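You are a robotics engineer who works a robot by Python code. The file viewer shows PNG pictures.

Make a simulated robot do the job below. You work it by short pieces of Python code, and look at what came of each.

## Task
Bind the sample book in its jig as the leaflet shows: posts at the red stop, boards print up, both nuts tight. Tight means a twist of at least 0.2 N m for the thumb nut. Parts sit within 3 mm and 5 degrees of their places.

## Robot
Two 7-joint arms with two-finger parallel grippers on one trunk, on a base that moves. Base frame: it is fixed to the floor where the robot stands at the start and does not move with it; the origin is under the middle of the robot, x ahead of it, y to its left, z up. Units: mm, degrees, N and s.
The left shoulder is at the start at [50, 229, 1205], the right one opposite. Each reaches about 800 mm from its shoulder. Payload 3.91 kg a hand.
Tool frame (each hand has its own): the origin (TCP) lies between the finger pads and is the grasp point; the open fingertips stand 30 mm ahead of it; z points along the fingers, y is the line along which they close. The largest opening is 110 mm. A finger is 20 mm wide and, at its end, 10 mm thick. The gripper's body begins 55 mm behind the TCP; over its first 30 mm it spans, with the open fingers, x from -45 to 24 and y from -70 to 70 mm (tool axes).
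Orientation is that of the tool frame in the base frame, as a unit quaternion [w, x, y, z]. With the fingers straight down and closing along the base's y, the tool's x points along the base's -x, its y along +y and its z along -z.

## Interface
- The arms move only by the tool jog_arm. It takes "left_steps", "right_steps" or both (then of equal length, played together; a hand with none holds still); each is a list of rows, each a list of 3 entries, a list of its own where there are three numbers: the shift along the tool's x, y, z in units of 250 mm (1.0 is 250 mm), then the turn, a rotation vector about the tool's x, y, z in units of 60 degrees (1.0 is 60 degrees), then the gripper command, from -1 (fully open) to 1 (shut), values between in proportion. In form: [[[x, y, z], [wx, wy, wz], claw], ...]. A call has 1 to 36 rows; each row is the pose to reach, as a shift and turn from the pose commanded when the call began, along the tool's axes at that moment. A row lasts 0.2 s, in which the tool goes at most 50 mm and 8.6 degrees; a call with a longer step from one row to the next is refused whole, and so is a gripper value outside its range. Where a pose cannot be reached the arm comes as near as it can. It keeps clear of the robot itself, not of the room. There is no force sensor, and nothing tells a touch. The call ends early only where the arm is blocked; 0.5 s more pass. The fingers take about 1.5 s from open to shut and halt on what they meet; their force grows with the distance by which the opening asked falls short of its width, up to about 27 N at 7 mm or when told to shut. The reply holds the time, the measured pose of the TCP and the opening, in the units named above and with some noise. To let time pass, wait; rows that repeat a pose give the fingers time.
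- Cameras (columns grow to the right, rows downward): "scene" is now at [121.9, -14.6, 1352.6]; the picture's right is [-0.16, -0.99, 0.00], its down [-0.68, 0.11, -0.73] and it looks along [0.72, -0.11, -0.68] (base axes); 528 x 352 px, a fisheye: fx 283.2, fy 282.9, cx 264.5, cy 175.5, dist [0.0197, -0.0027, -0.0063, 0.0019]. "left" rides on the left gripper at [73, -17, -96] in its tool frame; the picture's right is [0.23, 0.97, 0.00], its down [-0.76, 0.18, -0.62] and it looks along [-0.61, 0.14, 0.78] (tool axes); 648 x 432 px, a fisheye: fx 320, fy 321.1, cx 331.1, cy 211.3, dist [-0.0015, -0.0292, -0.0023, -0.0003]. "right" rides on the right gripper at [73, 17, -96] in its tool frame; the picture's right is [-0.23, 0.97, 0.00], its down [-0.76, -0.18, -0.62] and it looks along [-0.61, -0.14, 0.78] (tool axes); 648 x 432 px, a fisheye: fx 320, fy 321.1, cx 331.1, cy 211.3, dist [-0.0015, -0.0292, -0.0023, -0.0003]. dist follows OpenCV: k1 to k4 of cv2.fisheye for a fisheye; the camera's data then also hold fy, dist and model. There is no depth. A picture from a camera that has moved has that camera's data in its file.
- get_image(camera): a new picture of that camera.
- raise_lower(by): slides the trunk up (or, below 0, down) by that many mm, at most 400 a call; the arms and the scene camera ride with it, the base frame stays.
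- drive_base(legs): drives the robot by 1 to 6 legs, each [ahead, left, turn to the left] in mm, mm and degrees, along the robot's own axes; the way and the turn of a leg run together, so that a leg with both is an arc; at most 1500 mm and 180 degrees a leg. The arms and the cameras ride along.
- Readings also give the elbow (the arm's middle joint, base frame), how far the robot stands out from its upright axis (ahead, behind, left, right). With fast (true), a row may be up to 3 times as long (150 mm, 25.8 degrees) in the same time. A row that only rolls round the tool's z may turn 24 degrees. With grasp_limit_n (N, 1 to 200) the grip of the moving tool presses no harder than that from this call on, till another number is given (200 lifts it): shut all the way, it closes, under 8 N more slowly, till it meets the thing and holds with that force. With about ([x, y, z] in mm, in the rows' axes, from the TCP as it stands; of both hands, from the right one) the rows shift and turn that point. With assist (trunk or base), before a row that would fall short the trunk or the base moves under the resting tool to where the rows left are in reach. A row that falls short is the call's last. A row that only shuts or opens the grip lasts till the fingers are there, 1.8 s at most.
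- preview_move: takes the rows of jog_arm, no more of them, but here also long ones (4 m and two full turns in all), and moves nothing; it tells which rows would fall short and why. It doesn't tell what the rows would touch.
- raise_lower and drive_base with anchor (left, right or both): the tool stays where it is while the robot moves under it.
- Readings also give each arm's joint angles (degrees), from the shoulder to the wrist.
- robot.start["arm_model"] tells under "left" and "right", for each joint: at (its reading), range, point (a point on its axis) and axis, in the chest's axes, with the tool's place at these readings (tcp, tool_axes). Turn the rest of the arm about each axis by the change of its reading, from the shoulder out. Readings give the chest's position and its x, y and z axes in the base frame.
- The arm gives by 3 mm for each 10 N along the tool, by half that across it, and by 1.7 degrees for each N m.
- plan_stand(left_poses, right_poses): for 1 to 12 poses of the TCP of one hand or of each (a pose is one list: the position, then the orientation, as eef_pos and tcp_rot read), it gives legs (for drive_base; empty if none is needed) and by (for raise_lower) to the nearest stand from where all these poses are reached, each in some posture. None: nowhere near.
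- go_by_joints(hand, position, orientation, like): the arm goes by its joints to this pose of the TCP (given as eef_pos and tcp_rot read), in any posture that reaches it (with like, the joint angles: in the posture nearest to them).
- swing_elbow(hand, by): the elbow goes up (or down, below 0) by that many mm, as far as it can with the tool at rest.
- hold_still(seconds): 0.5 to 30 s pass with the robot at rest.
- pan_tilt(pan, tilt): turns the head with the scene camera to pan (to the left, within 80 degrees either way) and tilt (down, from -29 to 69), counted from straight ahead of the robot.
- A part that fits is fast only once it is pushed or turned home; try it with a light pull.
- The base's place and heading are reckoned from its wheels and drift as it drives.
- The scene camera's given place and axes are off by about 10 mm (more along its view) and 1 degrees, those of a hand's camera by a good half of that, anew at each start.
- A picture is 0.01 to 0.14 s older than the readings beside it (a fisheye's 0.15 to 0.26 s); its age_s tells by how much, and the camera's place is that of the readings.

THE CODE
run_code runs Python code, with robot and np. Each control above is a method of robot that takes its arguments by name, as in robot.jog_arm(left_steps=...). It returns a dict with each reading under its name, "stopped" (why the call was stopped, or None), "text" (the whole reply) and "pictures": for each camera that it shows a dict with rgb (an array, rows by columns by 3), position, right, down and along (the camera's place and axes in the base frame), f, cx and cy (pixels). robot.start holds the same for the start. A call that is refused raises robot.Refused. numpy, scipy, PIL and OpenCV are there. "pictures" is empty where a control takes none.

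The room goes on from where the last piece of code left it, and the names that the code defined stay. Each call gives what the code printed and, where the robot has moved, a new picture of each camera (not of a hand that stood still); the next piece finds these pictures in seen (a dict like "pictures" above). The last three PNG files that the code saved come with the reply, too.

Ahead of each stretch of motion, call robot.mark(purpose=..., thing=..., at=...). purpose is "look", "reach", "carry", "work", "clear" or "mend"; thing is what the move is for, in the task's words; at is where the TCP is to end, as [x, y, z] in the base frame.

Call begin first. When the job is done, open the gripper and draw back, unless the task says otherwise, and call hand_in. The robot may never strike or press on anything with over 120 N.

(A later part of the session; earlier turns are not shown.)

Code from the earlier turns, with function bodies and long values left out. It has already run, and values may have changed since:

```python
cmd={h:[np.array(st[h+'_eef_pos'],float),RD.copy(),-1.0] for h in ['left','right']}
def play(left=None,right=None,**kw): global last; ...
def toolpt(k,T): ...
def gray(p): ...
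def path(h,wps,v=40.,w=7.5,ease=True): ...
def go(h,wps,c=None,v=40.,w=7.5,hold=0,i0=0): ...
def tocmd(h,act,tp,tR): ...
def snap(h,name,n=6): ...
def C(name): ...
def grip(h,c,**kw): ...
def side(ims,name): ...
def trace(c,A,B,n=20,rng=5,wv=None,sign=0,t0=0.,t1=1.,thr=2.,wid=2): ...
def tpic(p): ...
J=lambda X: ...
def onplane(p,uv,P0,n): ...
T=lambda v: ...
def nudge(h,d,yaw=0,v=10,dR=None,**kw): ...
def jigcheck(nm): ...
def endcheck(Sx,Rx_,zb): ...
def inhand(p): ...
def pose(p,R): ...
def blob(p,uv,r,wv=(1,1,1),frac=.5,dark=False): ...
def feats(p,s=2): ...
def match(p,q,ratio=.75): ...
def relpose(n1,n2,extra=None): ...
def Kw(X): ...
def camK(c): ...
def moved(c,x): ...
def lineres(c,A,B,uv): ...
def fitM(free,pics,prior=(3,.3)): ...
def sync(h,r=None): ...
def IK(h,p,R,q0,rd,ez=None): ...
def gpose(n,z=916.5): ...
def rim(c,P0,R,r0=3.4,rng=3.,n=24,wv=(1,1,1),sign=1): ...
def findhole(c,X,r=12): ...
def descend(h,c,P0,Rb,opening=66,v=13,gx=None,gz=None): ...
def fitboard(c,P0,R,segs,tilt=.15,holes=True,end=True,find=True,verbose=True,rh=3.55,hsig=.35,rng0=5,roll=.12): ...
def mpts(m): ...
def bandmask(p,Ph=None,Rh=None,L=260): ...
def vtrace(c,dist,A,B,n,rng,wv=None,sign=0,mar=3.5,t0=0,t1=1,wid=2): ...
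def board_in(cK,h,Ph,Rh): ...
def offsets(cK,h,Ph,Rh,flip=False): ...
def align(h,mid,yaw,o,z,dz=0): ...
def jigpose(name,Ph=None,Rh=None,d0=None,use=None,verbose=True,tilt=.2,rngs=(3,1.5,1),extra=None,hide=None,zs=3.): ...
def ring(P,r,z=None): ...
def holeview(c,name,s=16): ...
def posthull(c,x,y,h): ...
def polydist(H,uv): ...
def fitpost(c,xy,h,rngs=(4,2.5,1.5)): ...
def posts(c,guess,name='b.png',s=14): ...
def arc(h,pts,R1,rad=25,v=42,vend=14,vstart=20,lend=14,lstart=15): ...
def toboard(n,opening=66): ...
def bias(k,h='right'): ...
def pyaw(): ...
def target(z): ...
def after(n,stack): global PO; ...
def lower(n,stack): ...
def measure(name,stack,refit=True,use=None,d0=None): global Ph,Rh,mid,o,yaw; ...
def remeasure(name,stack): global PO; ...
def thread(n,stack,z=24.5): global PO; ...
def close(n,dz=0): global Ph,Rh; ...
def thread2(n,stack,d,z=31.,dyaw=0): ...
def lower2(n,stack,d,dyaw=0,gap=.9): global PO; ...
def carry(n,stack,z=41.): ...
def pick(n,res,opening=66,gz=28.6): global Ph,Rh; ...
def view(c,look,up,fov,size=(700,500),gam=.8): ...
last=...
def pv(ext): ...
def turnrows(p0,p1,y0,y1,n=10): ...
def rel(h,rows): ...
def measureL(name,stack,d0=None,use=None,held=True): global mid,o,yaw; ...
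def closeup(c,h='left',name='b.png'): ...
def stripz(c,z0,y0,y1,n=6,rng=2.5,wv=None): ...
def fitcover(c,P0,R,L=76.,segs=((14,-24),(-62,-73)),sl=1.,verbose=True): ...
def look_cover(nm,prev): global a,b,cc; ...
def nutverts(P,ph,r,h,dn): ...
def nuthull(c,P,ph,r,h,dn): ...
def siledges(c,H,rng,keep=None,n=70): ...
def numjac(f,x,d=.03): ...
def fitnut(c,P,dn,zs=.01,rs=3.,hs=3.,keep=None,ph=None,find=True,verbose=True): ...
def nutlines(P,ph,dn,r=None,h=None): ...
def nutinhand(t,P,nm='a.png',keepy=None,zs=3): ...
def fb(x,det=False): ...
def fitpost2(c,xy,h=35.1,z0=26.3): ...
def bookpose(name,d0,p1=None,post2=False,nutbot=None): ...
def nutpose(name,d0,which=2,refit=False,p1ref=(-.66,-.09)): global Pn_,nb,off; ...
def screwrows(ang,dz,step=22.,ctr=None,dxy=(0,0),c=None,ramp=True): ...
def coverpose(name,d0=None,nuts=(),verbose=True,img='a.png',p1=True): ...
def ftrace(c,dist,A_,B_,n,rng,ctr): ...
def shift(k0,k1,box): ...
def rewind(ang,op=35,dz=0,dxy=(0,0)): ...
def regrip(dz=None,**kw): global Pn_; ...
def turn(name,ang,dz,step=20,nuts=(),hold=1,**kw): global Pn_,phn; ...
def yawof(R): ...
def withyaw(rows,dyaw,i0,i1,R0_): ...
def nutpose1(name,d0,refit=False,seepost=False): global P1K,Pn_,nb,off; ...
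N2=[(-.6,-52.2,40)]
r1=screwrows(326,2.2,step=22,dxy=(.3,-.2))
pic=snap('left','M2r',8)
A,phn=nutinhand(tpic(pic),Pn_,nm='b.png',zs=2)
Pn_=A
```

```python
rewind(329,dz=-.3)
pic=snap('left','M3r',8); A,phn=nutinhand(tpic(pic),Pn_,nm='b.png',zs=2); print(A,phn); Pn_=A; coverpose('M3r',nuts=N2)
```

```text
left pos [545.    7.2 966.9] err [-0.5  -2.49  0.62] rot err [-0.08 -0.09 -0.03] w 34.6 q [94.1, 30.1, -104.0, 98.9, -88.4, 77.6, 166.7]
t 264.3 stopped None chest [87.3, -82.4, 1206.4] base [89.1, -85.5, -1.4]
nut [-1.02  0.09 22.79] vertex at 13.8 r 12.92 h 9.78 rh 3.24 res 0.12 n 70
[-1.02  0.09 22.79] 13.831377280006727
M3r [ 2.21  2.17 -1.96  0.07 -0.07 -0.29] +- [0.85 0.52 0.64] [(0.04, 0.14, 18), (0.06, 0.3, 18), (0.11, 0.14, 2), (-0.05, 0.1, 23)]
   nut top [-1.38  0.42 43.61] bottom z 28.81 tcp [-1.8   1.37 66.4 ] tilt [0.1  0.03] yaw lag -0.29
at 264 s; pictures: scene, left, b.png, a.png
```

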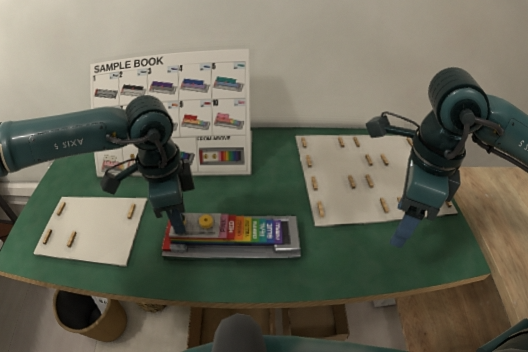

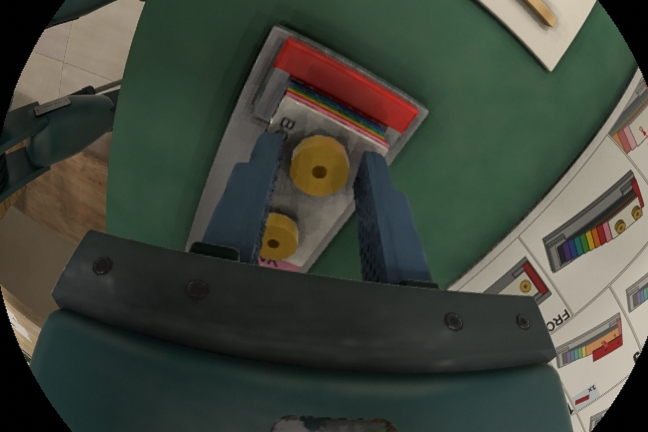

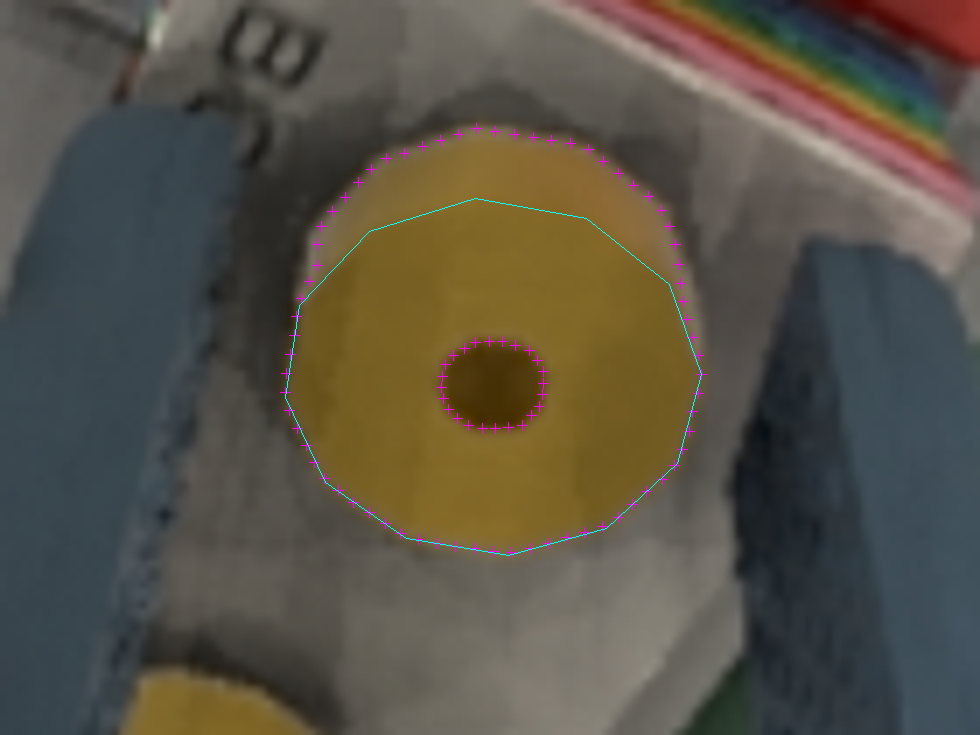

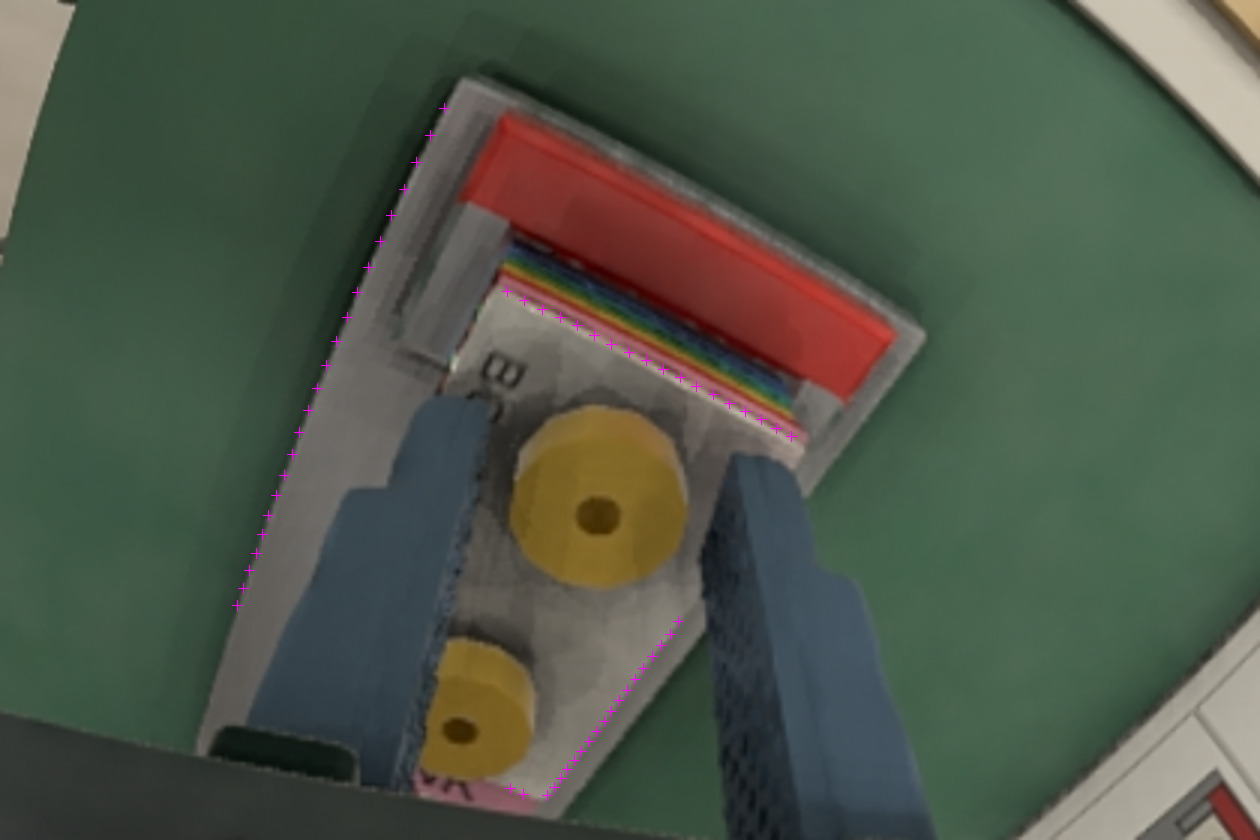

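```python
regrip(dz=float(np.clip(22.0-Pn_[2],-1,1.0)),grasp_limit_n=11)
turn('M3',330,1.0,step=22,hold=2,nuts=N2); print(Pn_,phn)
```

```text
left pos [545.9   7.  966.1] err [ 0.29 -2.36  0.61] rot err [-0.08 -0.09 -0.03] w 25.1 q [93.9, 30.1, -104.1, 98.7, -88.5, 77.5, 166.6]
t 265.8 stopped None chest [87.4, -82.5, 1206.4] base [89.1, -85.5, -1.4]
left pos [545.7   8.7 965.5] err [ 0.38 -0.54  1.01] rot err [ 0.   -0.26  0.13] w 25.1 q [92.4, 30.6, -101.8, 99.1, -89.7, 79.2, -163.1]
t 269.7 stopped None chest [88.0, -82.5, 1202.0] base [89.1, -85.5, -1.4]
nut [-1.15 -0.07 21.7 ] vertex at 13.2 r 12.92 h 9.55 rh 3.30 res 0.07 n 45
M3 [ 1.23  0.63 -3.07 -0.06 -0.02 -0.33] +- [0.6  0.63 0.74] [(0.02, 0.18, 30), (-0.05, 0.41, 12), (0.03, 0.29, 10), (-0.03, 0.08, 7)]
   nut top [-1.55  0.16 42.28] bottom z 27.48 tcp [-2.34  1.03 63.98] tilt [ 0.01 -0.07] yaw lag -0.14
scene: tray [-0.04 -1.71] jig left [-0.45 -1.26] jig right [ 0.19 -1.2 ] purple [-0.06 -1.19]
[-1.15 -0.07 21.7 ] 13.151581053752954
at 270 s; pictures: scene, left, b.png, a.png
```

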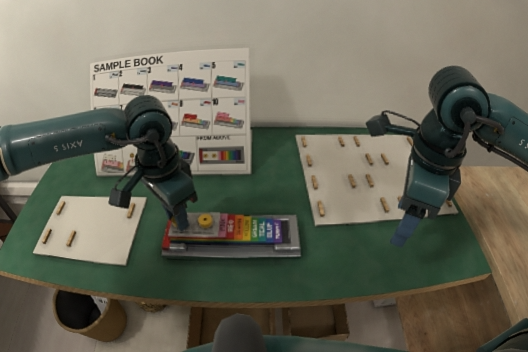

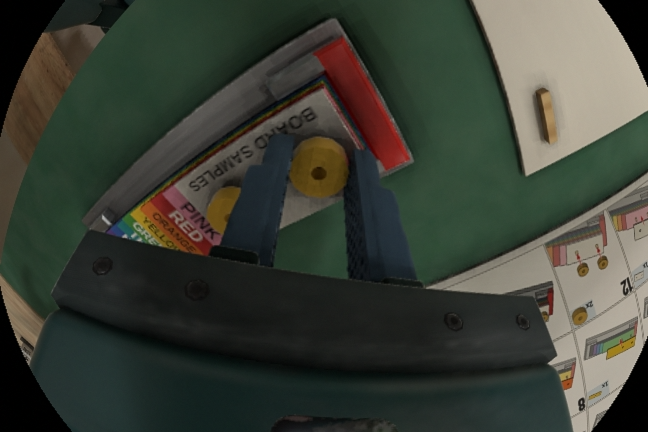

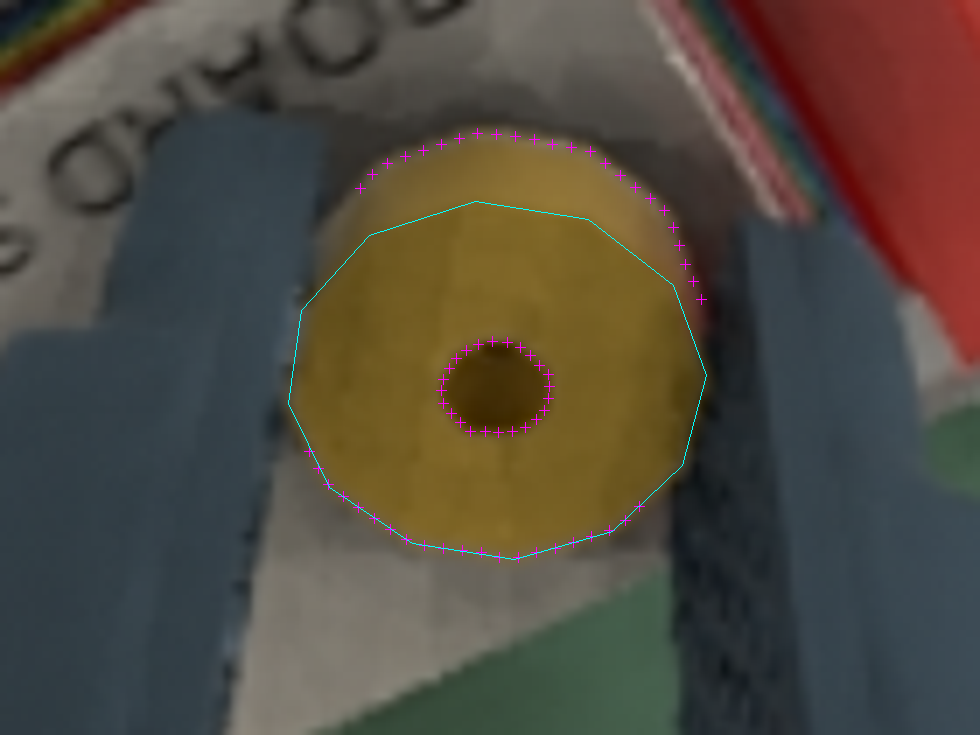

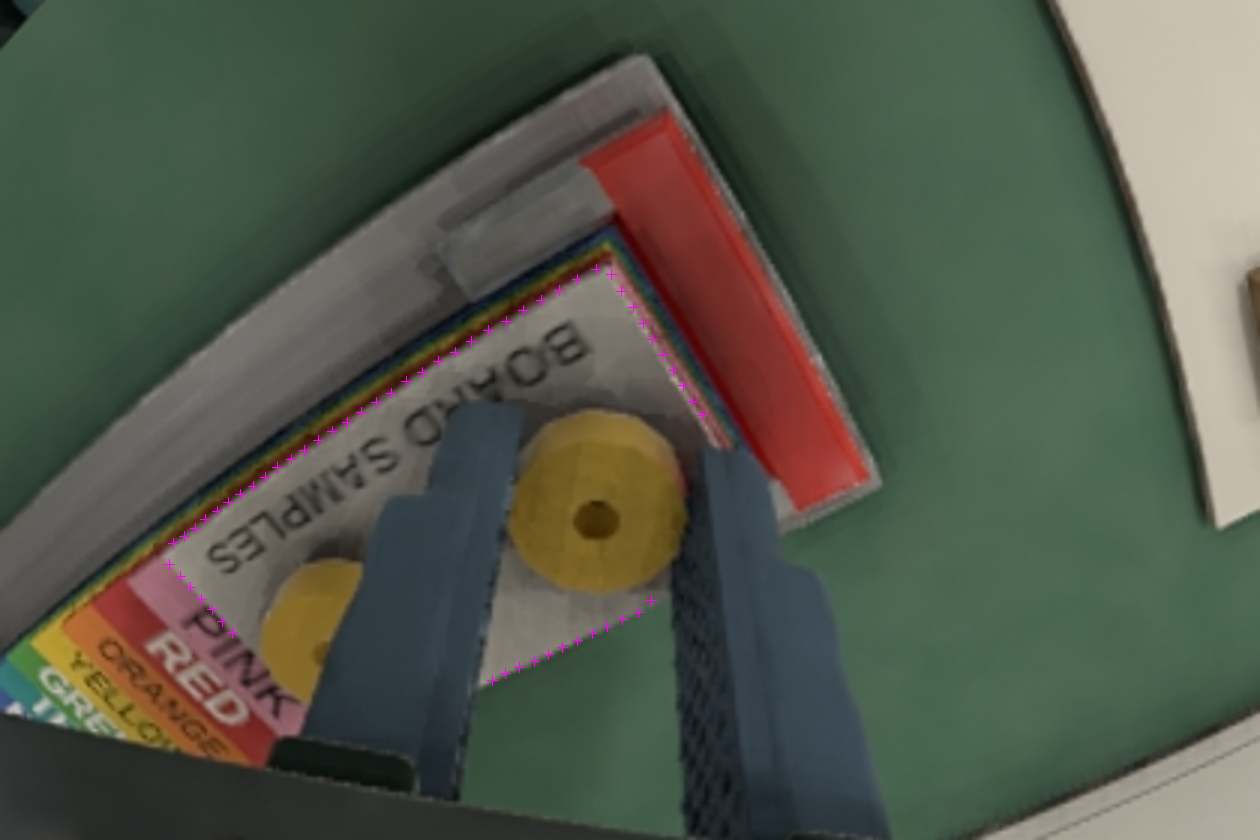

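```python
rewind(329,dz=-.2)
pic=snap('left','M4r',8); A,phn=nutinhand(tpic(pic),Pn_,nm='b.png',zs=2); print(A,phn); Pn_=A; coverpose('M4r',nuts=N2)
assert abs(Pn_[0]+.6)<3 and abs(Pn_[1])<3 and 19.5<Pn_[2]<24.5
regrip(dz=float(np.clip(22.0-Pn_[2],-1,1.0)),grasp_limit_n=11)
turn('M4',329,1.0,step=22,hold=2,nuts=N2); print(Pn_,phn)
```

```text
left pos [546.    8.7 964.6] err [ 0.09 -0.73 -0.09] rot err [ 0.09 -0.08  0.32] w 34.8 q [94.5, 30.2, -104.2, 98.8, -87.8, 77.7, 165.6]
t 273.9 stopped None chest [86.4, -82.5, 1201.0] base [89.1, -85.5, -1.4]
nut [-1.58 -0.36 21.98] vertex at 13.1 r 12.92 h 9.74 rh 3.28 res 0.10 n 70
[-1.58 -0.36 21.98] 13.090826216170573
M4r [ 1.54  1.57 -1.53 -0.07 -0.13 -0.38] +- [1.03 0.65 0.63] [(-0.01, 0.13, 18), (0.08, 0.17, 18), (-0.01, 0.1, 21)]
   nut top [-1.61  0.46 42.74] bottom z 27.94 tcp [-1.74  2.13 64.72] tilt [ 0.14 -0.17] yaw lag -0.09
left pos [546.4   8.  964. ] err [ 0.69 -0.62 -0.71] rot err [-0.   -0.    0.24] w 24.6 q [94.5, 30.2, -104.1, 98.7, -87.8, 77.7, 165.5]
t 275.2 stopped None chest [86.4, -82.6, 1201.0] base [89.1, -85.5, -1.4]
left pos [546.7   7.2 964.5] err [ 1.29 -1.31  0.79] rot err [-0.   -0.   -0.23] w 24.6 q [91.9, 30.3, -101.0, 98.6, -89.8, 80.0, -163.6]
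t 279.1 stopped None chest [88.0, -82.5, 1201.5] base [89.1, -85.5, -1.4]
nut [-0.66 -0.09 22.26] vertex at 12.7 r 12.92 h 9.67 rh 3.25 res 0.08 n 46
M4 [ 0.46  1.29 -2.6  -0.02 -0.02 -0.23] +- [0.6  0.62 0.73] [(0.01, 0.15, 30), (-0.02, 0.39, 11), (0.04, 0.24, 10), (-0.01, 0.1, 7)]
   nut top [-1.4   0.04 41.18] bottom z 26.38 tcp [-1.79  0.55 63.44] tilt [-0.07  0.02] yaw lag -0.39
scene: tray [ 0.03 -2.06] jig left [-0.69 -1.62] jig right [ 0.19 -1.66] purple [ 0.15 -1.87]
[-0.66 -0.09 22.26] 12.691003916782835
at 279 s; pictures: scene, b.png, a.png
```

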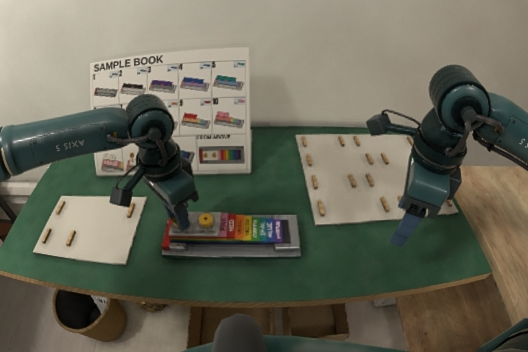

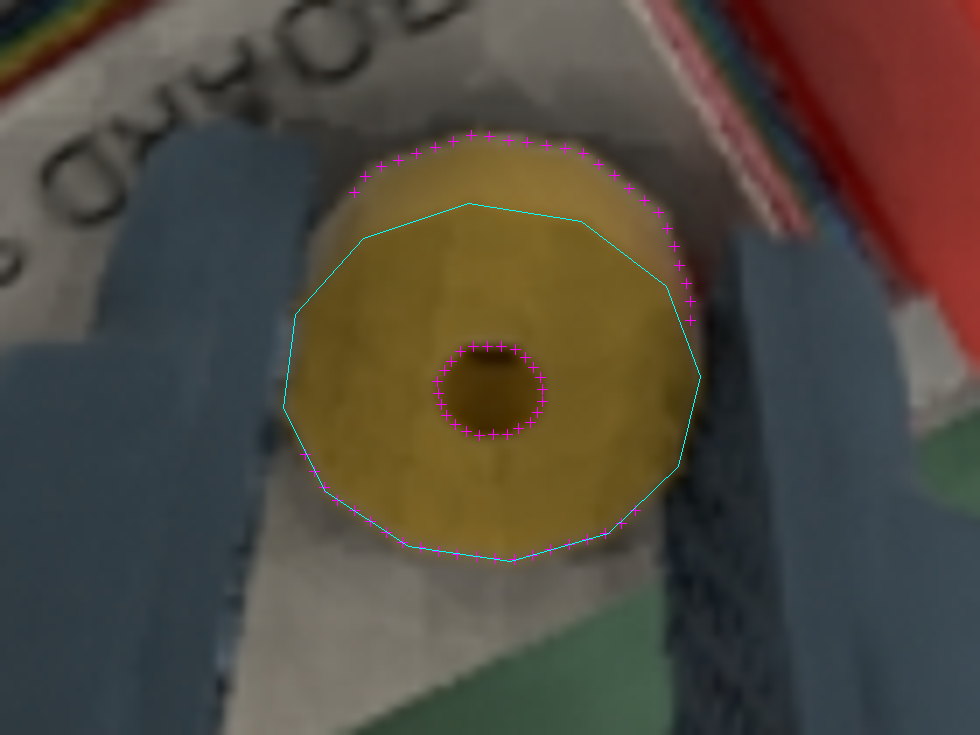

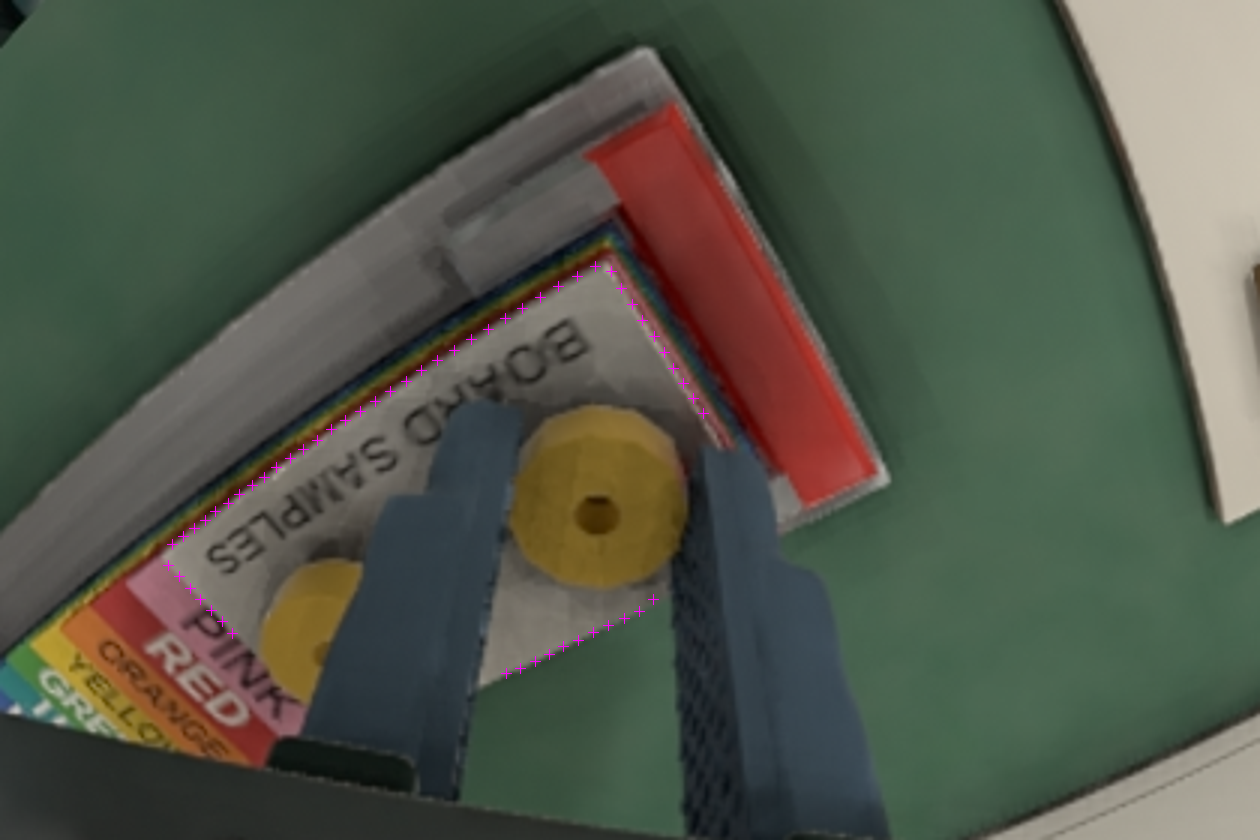

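```python
rewind(328,dz=-.0)
pic=snap('left','M5r',8); A,phn=nutinhand(tpic(pic),Pn_,nm='b.png',zs=2); print(A,phn); Pn_=A; coverpose('M5r',nuts=N2)
assert abs(Pn_[0]+.6)<3 and abs(Pn_[1])<3 and 19.5<Pn_[2]<24.5
regrip(dz=float(np.clip(22.0-Pn_[2],-1,1.0)),grasp_limit_n=11)
turn('M5',329,0.9,step=22,hold=2,nuts=N2); print(Pn_,phn)
```

```text
left pos [546.1   9.5 962.9] err [ 0.33  0.91 -0.81] rot err [-0.25  0.07  0.11] w 34.7 q [94.9, 30.1, -104.6, 98.8, -87.4, 77.3, 164.5]
t 283.8 stopped None chest [88.1, -83.9, 1199.2] base [89.1, -85.5, -1.4]
nut [-2.23 -0.15 22.05] vertex at 11.5 r 12.92 h 9.74 rh 3.25 res 0.10 n 70
[-2.23 -0.15 22.05] 11.494905632434623
M5r [ 1.32  1.47 -0.75 -0.07 -0.21 -0.42] +- [1.07 0.66 0.66] [(0.0, 0.16, 17), (0.07, 0.23, 17), (-0.01, 0.12, 17)]
   nut top [-1.46  0.53 41.8 ] bottom z 27.00 tcp [-1.92  2.83 63.83] tilt [ 0.14 -0.27] yaw lag -0.33
left pos [546.8   6.3 964.6] err [ 1.04 -0.98  0.94] rot err [-0.26  0.22  0.09] w 24.7 q [94.9, 29.8, -104.5, 98.6, -87.4, 77.3, 168.0]
t 285.3 stopped None chest [88.1, -83.9, 1199.2] base [89.1, -85.5, -1.4]
left pos [546.3   7.1 962.4] err [ 0.83 -0.05 -0.36] rot err [0.05 0.1  0.29] w 25.6 q [92.0, 30.3, -101.3, 98.7, -89.9, 79.6, -160.6]
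t 289.2 stopped None chest [87.7, -82.6, 1201.6] base [89.2, -85.5, -1.4]
nut [-0.84 -0.04 21.35] vertex at 27.4 r 12.92 h 9.81 rh 3.27 res 0.11 n 43
M5 [ 0.51  1.47 -2.36 -0.03 -0.08 -0.13] +- [0.58 0.63 0.73] [(-0.0, 0.17, 30), (0.07, 0.16, 11), (0.05, 0.3, 10), (0.0, 0.14, 7)]
   nut top [-1.3   0.02 40.29] bottom z 25.49 tcp [-1.94  0.64 61.64] tilt [ 0.08 -0.12] yaw lag 0.00
scene: tray [ 0.2  -2.11] jig left [-0.85 -1.56] jig right [ 0.31 -1.76] purple [ 0.2  -2.12]
[-0.84 -0.04 21.35] 27.432558597686217
at 289 s; pictures: scene, b.png, a.png
```

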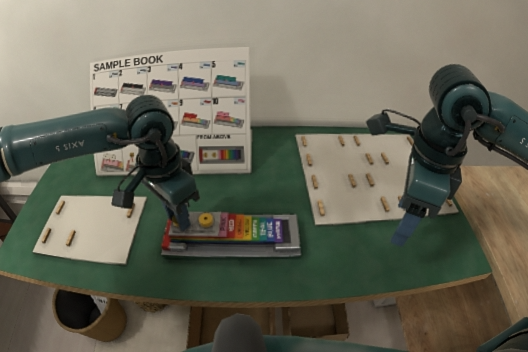

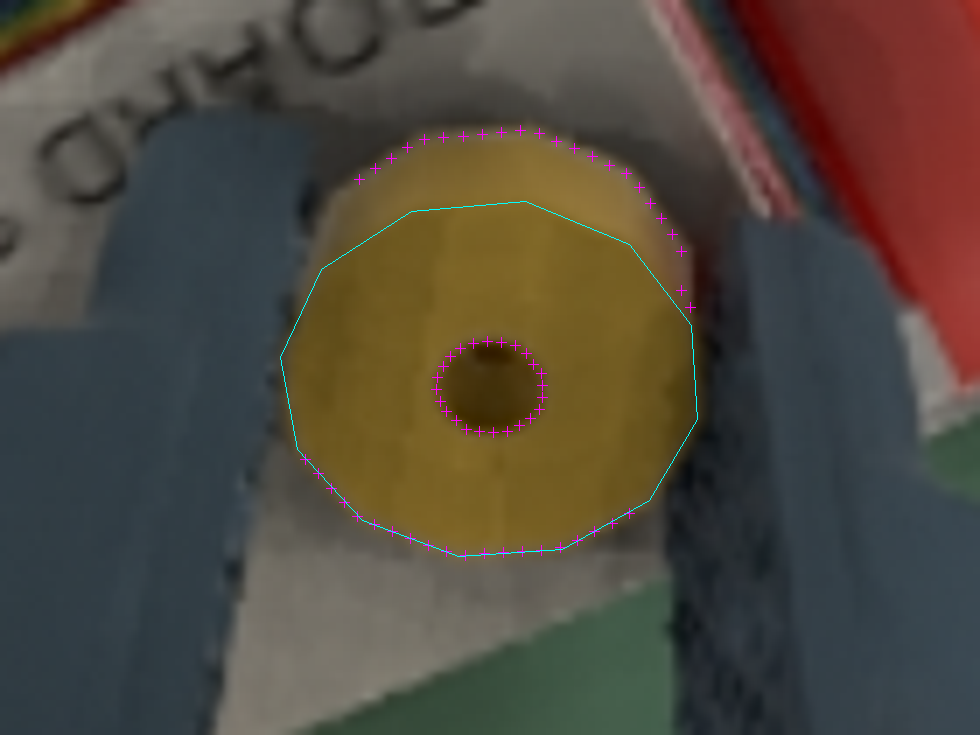

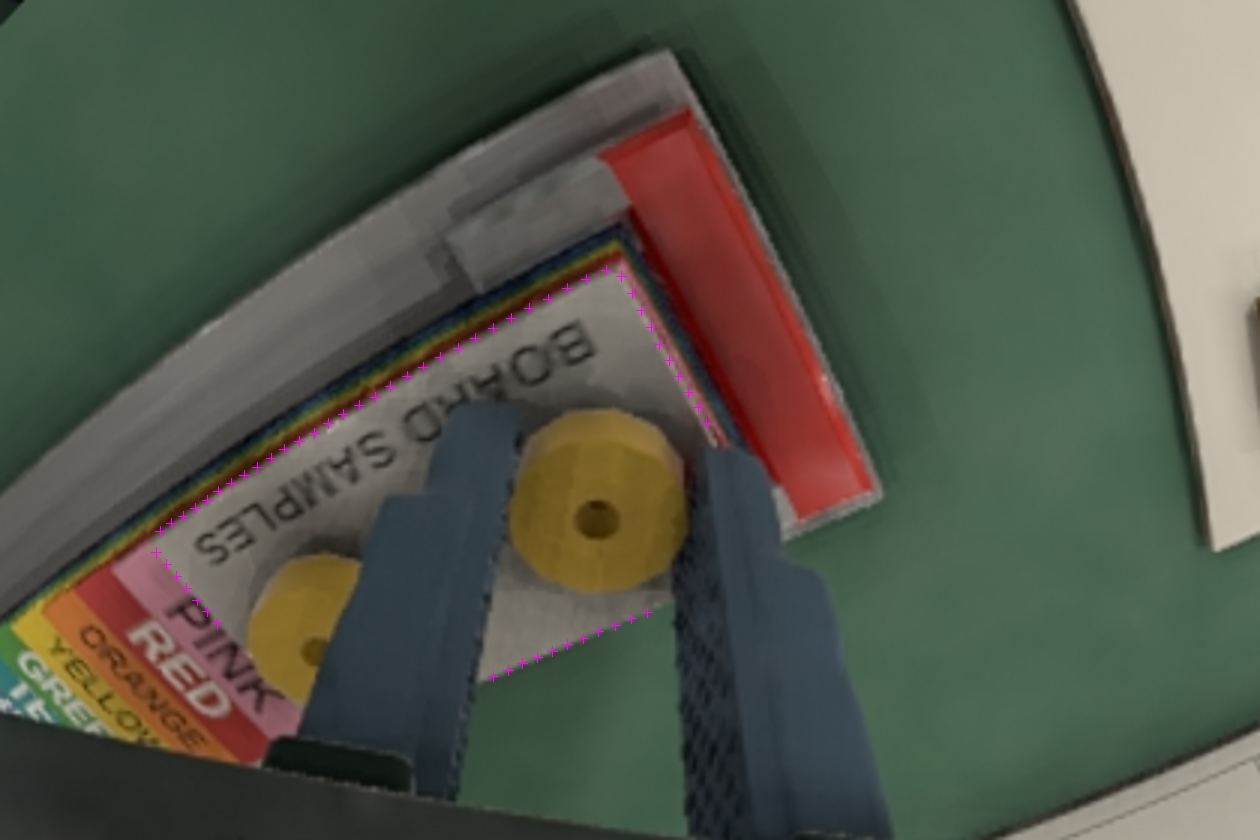

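```python
rewind(77.6,op=33,dz=-.4)
pic=snap('left','M6r',8); A,phn=nutinhand(tpic(pic),Pn_,nm='b.png',zs=2); print(A,phn); Pn_=A; coverpose('M6r',nuts=N2)
```

```text
left pos [545.5   5.1 963.4] err [ 0.29 -1.02  0.24] rot err [0.31 0.19 0.19] w 33.1 q [93.2, 29.9, -101.8, 98.7, -88.8, 79.7, -82.8]
t 291.2 stopped None chest [87.7, -84.2, 1197.0] base [89.1, -85.5, -1.4]
nut [-2.35  0.66 21.88] vertex at 16.3 r 12.92 h 9.90 rh 3.26 res 0.11 n 61
[-2.35  0.66 21.88] 16.29018861771118
M6r [ 0.54  0.23 -2.81  0.27  0.21 -0.4 ] +- [0.74 0.74 0.58] [(0.01, 0.14, 27), (-0.06, 0.19, 20), (0.15, 0.16, 3), (-0.03, 0.14, 17)]
   nut top [-1.04 -0.33 40.27] bottom z 25.47 tcp [-2.4  -2.41 62.15] tilt [-0.33  0.37] yaw lag -0.15
at 291 s; pictures: scene, left, b.png, a.png
```

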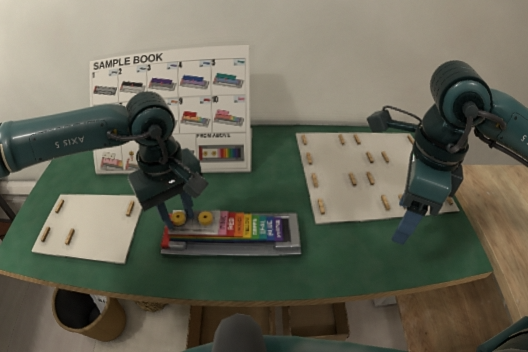

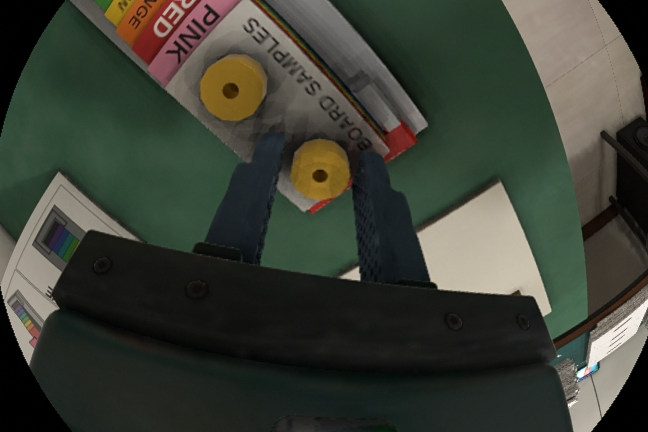

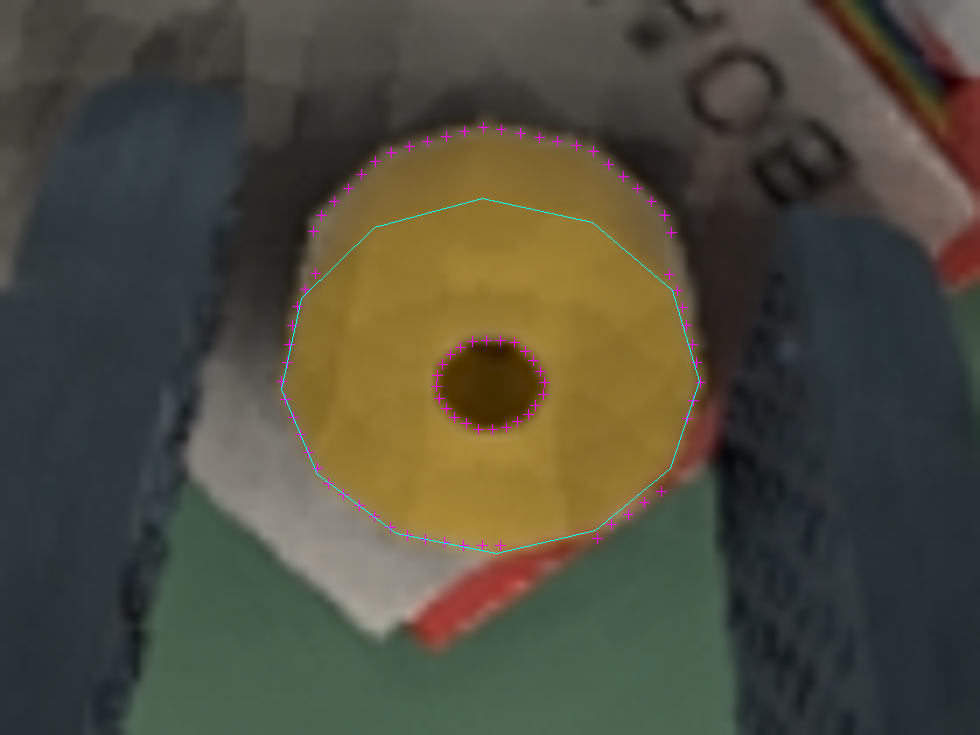

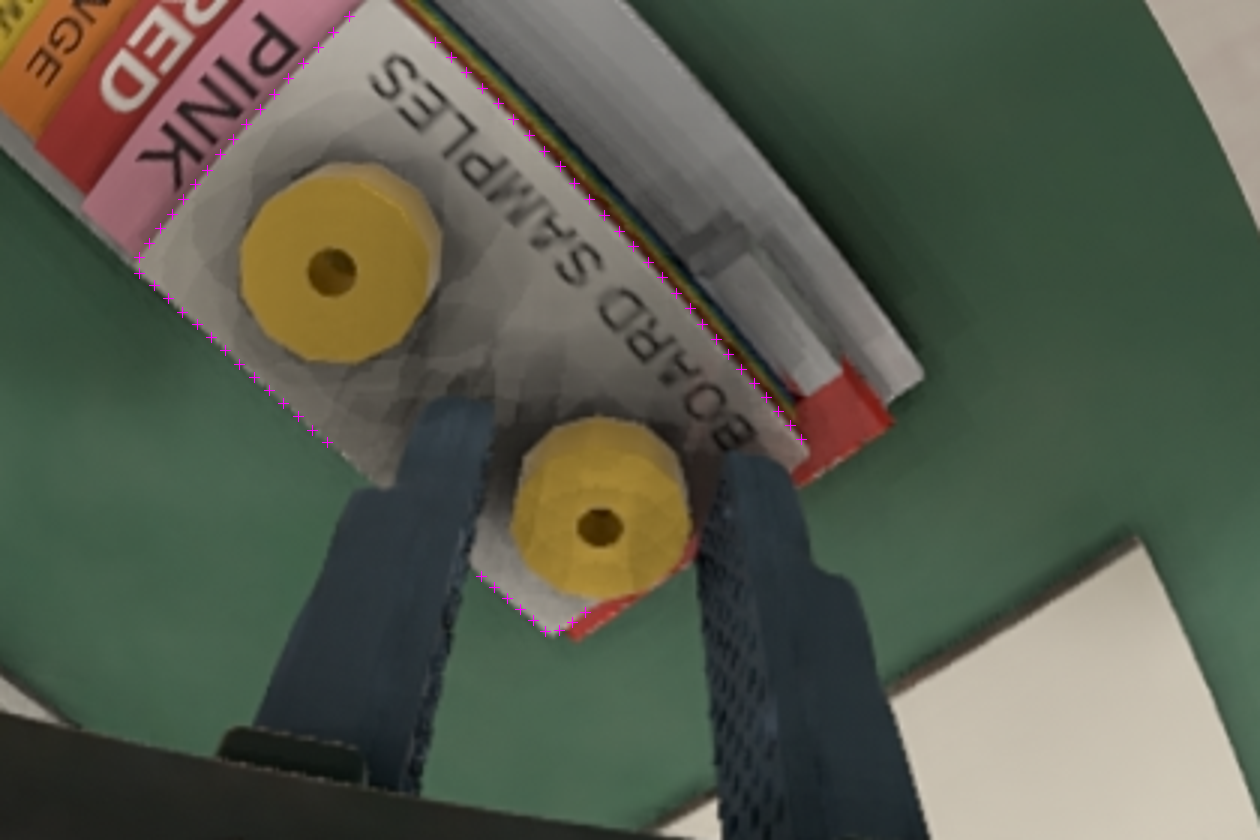

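```python
regrip(dz=0.,grasp_limit_n=200)
print('rot after grip',last['left_tcp_rot'])
turn('M6',36,0,step=7,hold=2,nuts=N2); print(Pn_,phn)
```

```text
left pos [548.1   6.  962.3] err [ 1.88 -1.24 -0.86] rot err [0.31 0.19 0.19] w 24.5 q [93.1, 30.0, -101.9, 98.4, -88.8, 79.7, -83.1]
t 292.1 stopped None chest [87.5, -84.1, 1197.0] base [89.1, -85.5, -1.4]
rot after grip [-0.001, -0.236, 0.972, 0.003]
left pos [548.2   6.5 962.5] err [ 2.04 -1.1  -0.66] rot err [0.01 0.11 0.41] w 24.8 q [92.4, 30.3, -100.9, 98.6, -89.3, 80.2, -119.1]
t 294.2 stopped None chest [87.6, -84.2, 1197.0] base [89.1, -85.5, -1.4]
nut [-1.48 -0.05 21.59] vertex at 1.5 r 12.92 h 9.83 rh 3.30 res 0.11 n 46
M6 [-2.9  -0.25 -2.61  0.28 -0.39  0.21] +- [0.5  0.82 0.45] [(-0.0, 0.11, 30), (0.14, 0.16, 19), (-0.08, 0.17, 5), (0.04, 0.74, 18)]
   nut top [-1.3  -0.37 40.34] bottom z 25.54 tcp [-2.83 -0.44 61.92] tilt [0.13 0.21] yaw lag 0.57
scene: tray [ 0.36 -3.73] jig left [-1.56 -2.96] jig right [ 0.41 -3.49] purple [ 0.19 -3.4 ]
[-1.48 -0.05 21.59] 1.546790325103728
at 294 s; pictures: scene, left, b.png, a.png
```

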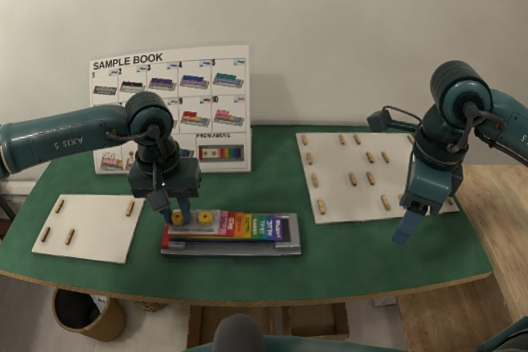

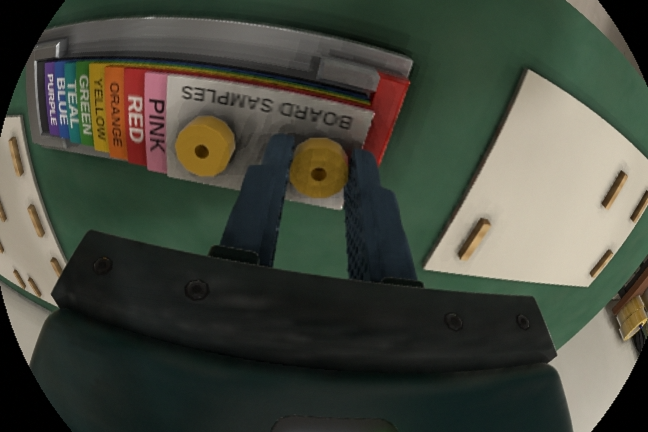

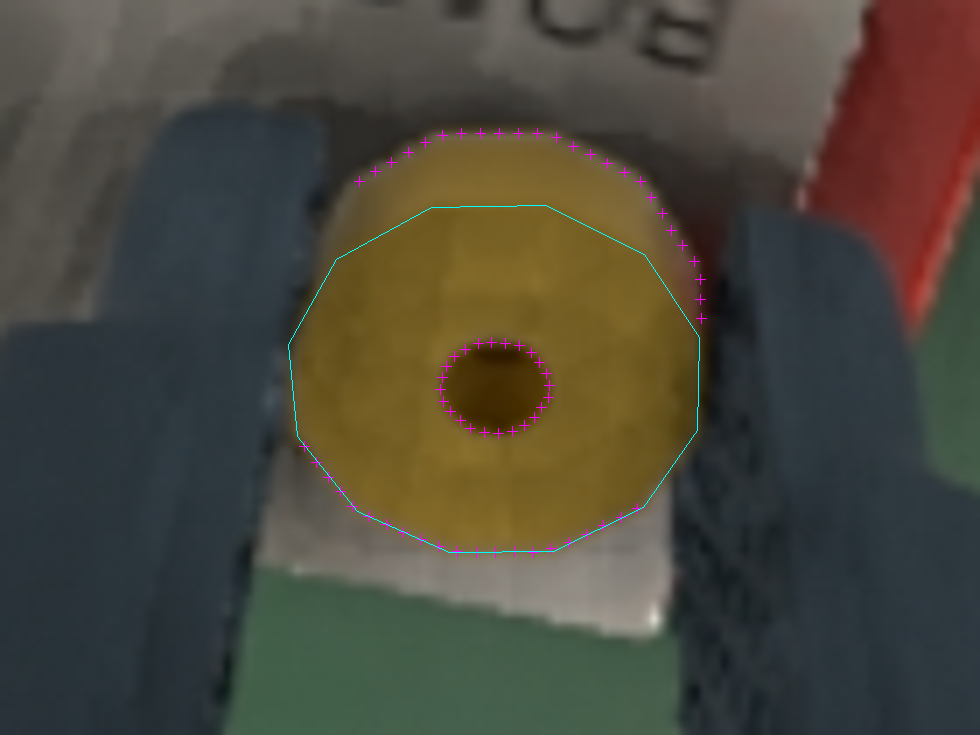

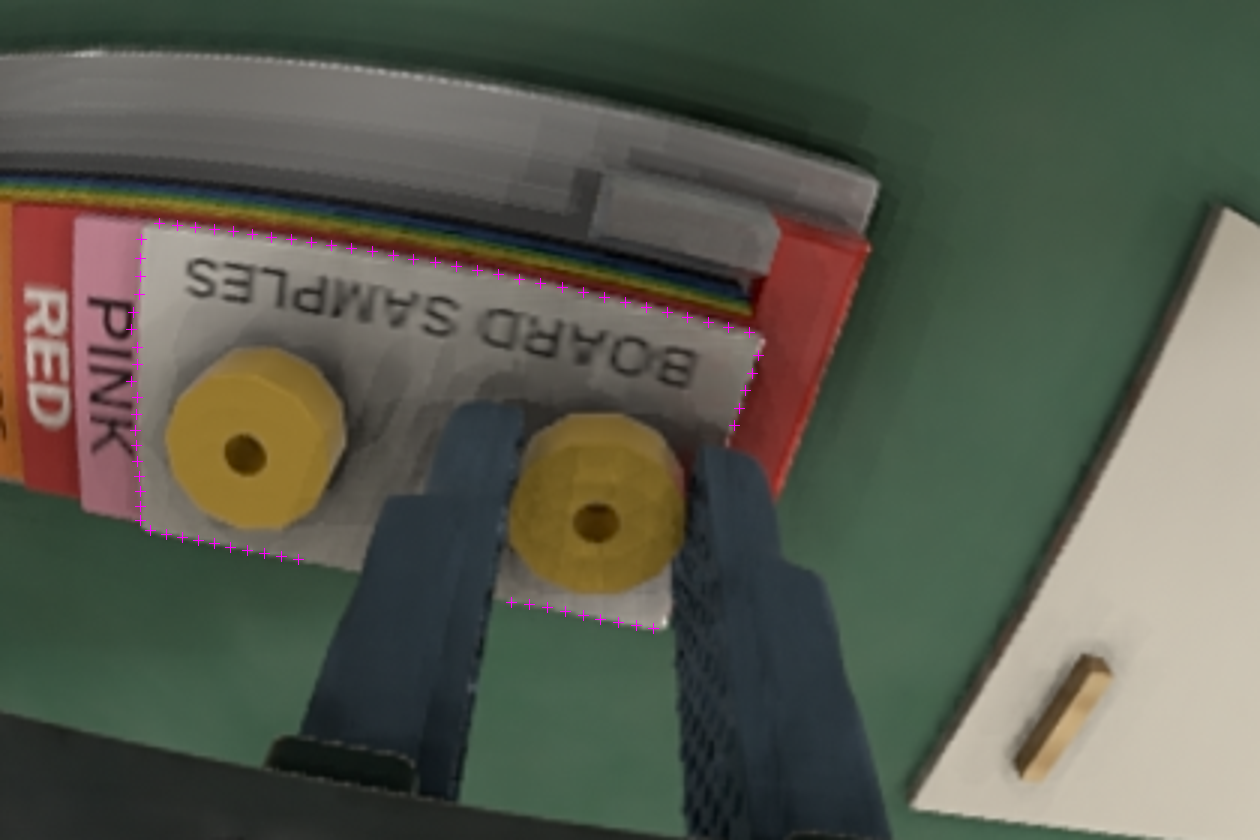

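```python
turn('M7',23,0,step=7,hold=2,nuts=N2); print(Pn_,phn)
```

```text
left pos [546.3   7.4 963.3] err [-0.08 -0.75  0.14] rot err [0.03 0.11 0.68] w 24.5 q [92.1, 30.5, -100.4, 98.7, -89.6, 80.5, -141.8]
t 295.9 stopped None chest [87.7, -84.2, 1197.0] base [89.1, -85.5, -1.4]
nut [-1.74 -0.05 21.95] vertex at 9.7 r 12.92 h 9.81 rh 3.28 res 0.10 n 47
M7 [-1.72 -1.55 -3.41  0.52 -0.6   0.45] +- [0.57 0.77 0.68] [(0.0, 0.13, 30), (0.22, 0.25, 12), (-0.2, 0.5, 7), (0.11, 0.22, 14)]
   nut top [-1.35 -0.98 40.05] bottom z 25.25 tcp [-3.17 -0.49 61.99] tilt [0.55 0.46] yaw lag 1.08
scene: tray [ 0.36 -3.71] jig left [-1.54 -2.98] jig right [ 0.41 -3.51] purple [ 0.18 -3.34]
[-1.74 -0.05 21.95] 9.653968716666547
at 296 s; pictures: scene, left, b.png, a.png
```

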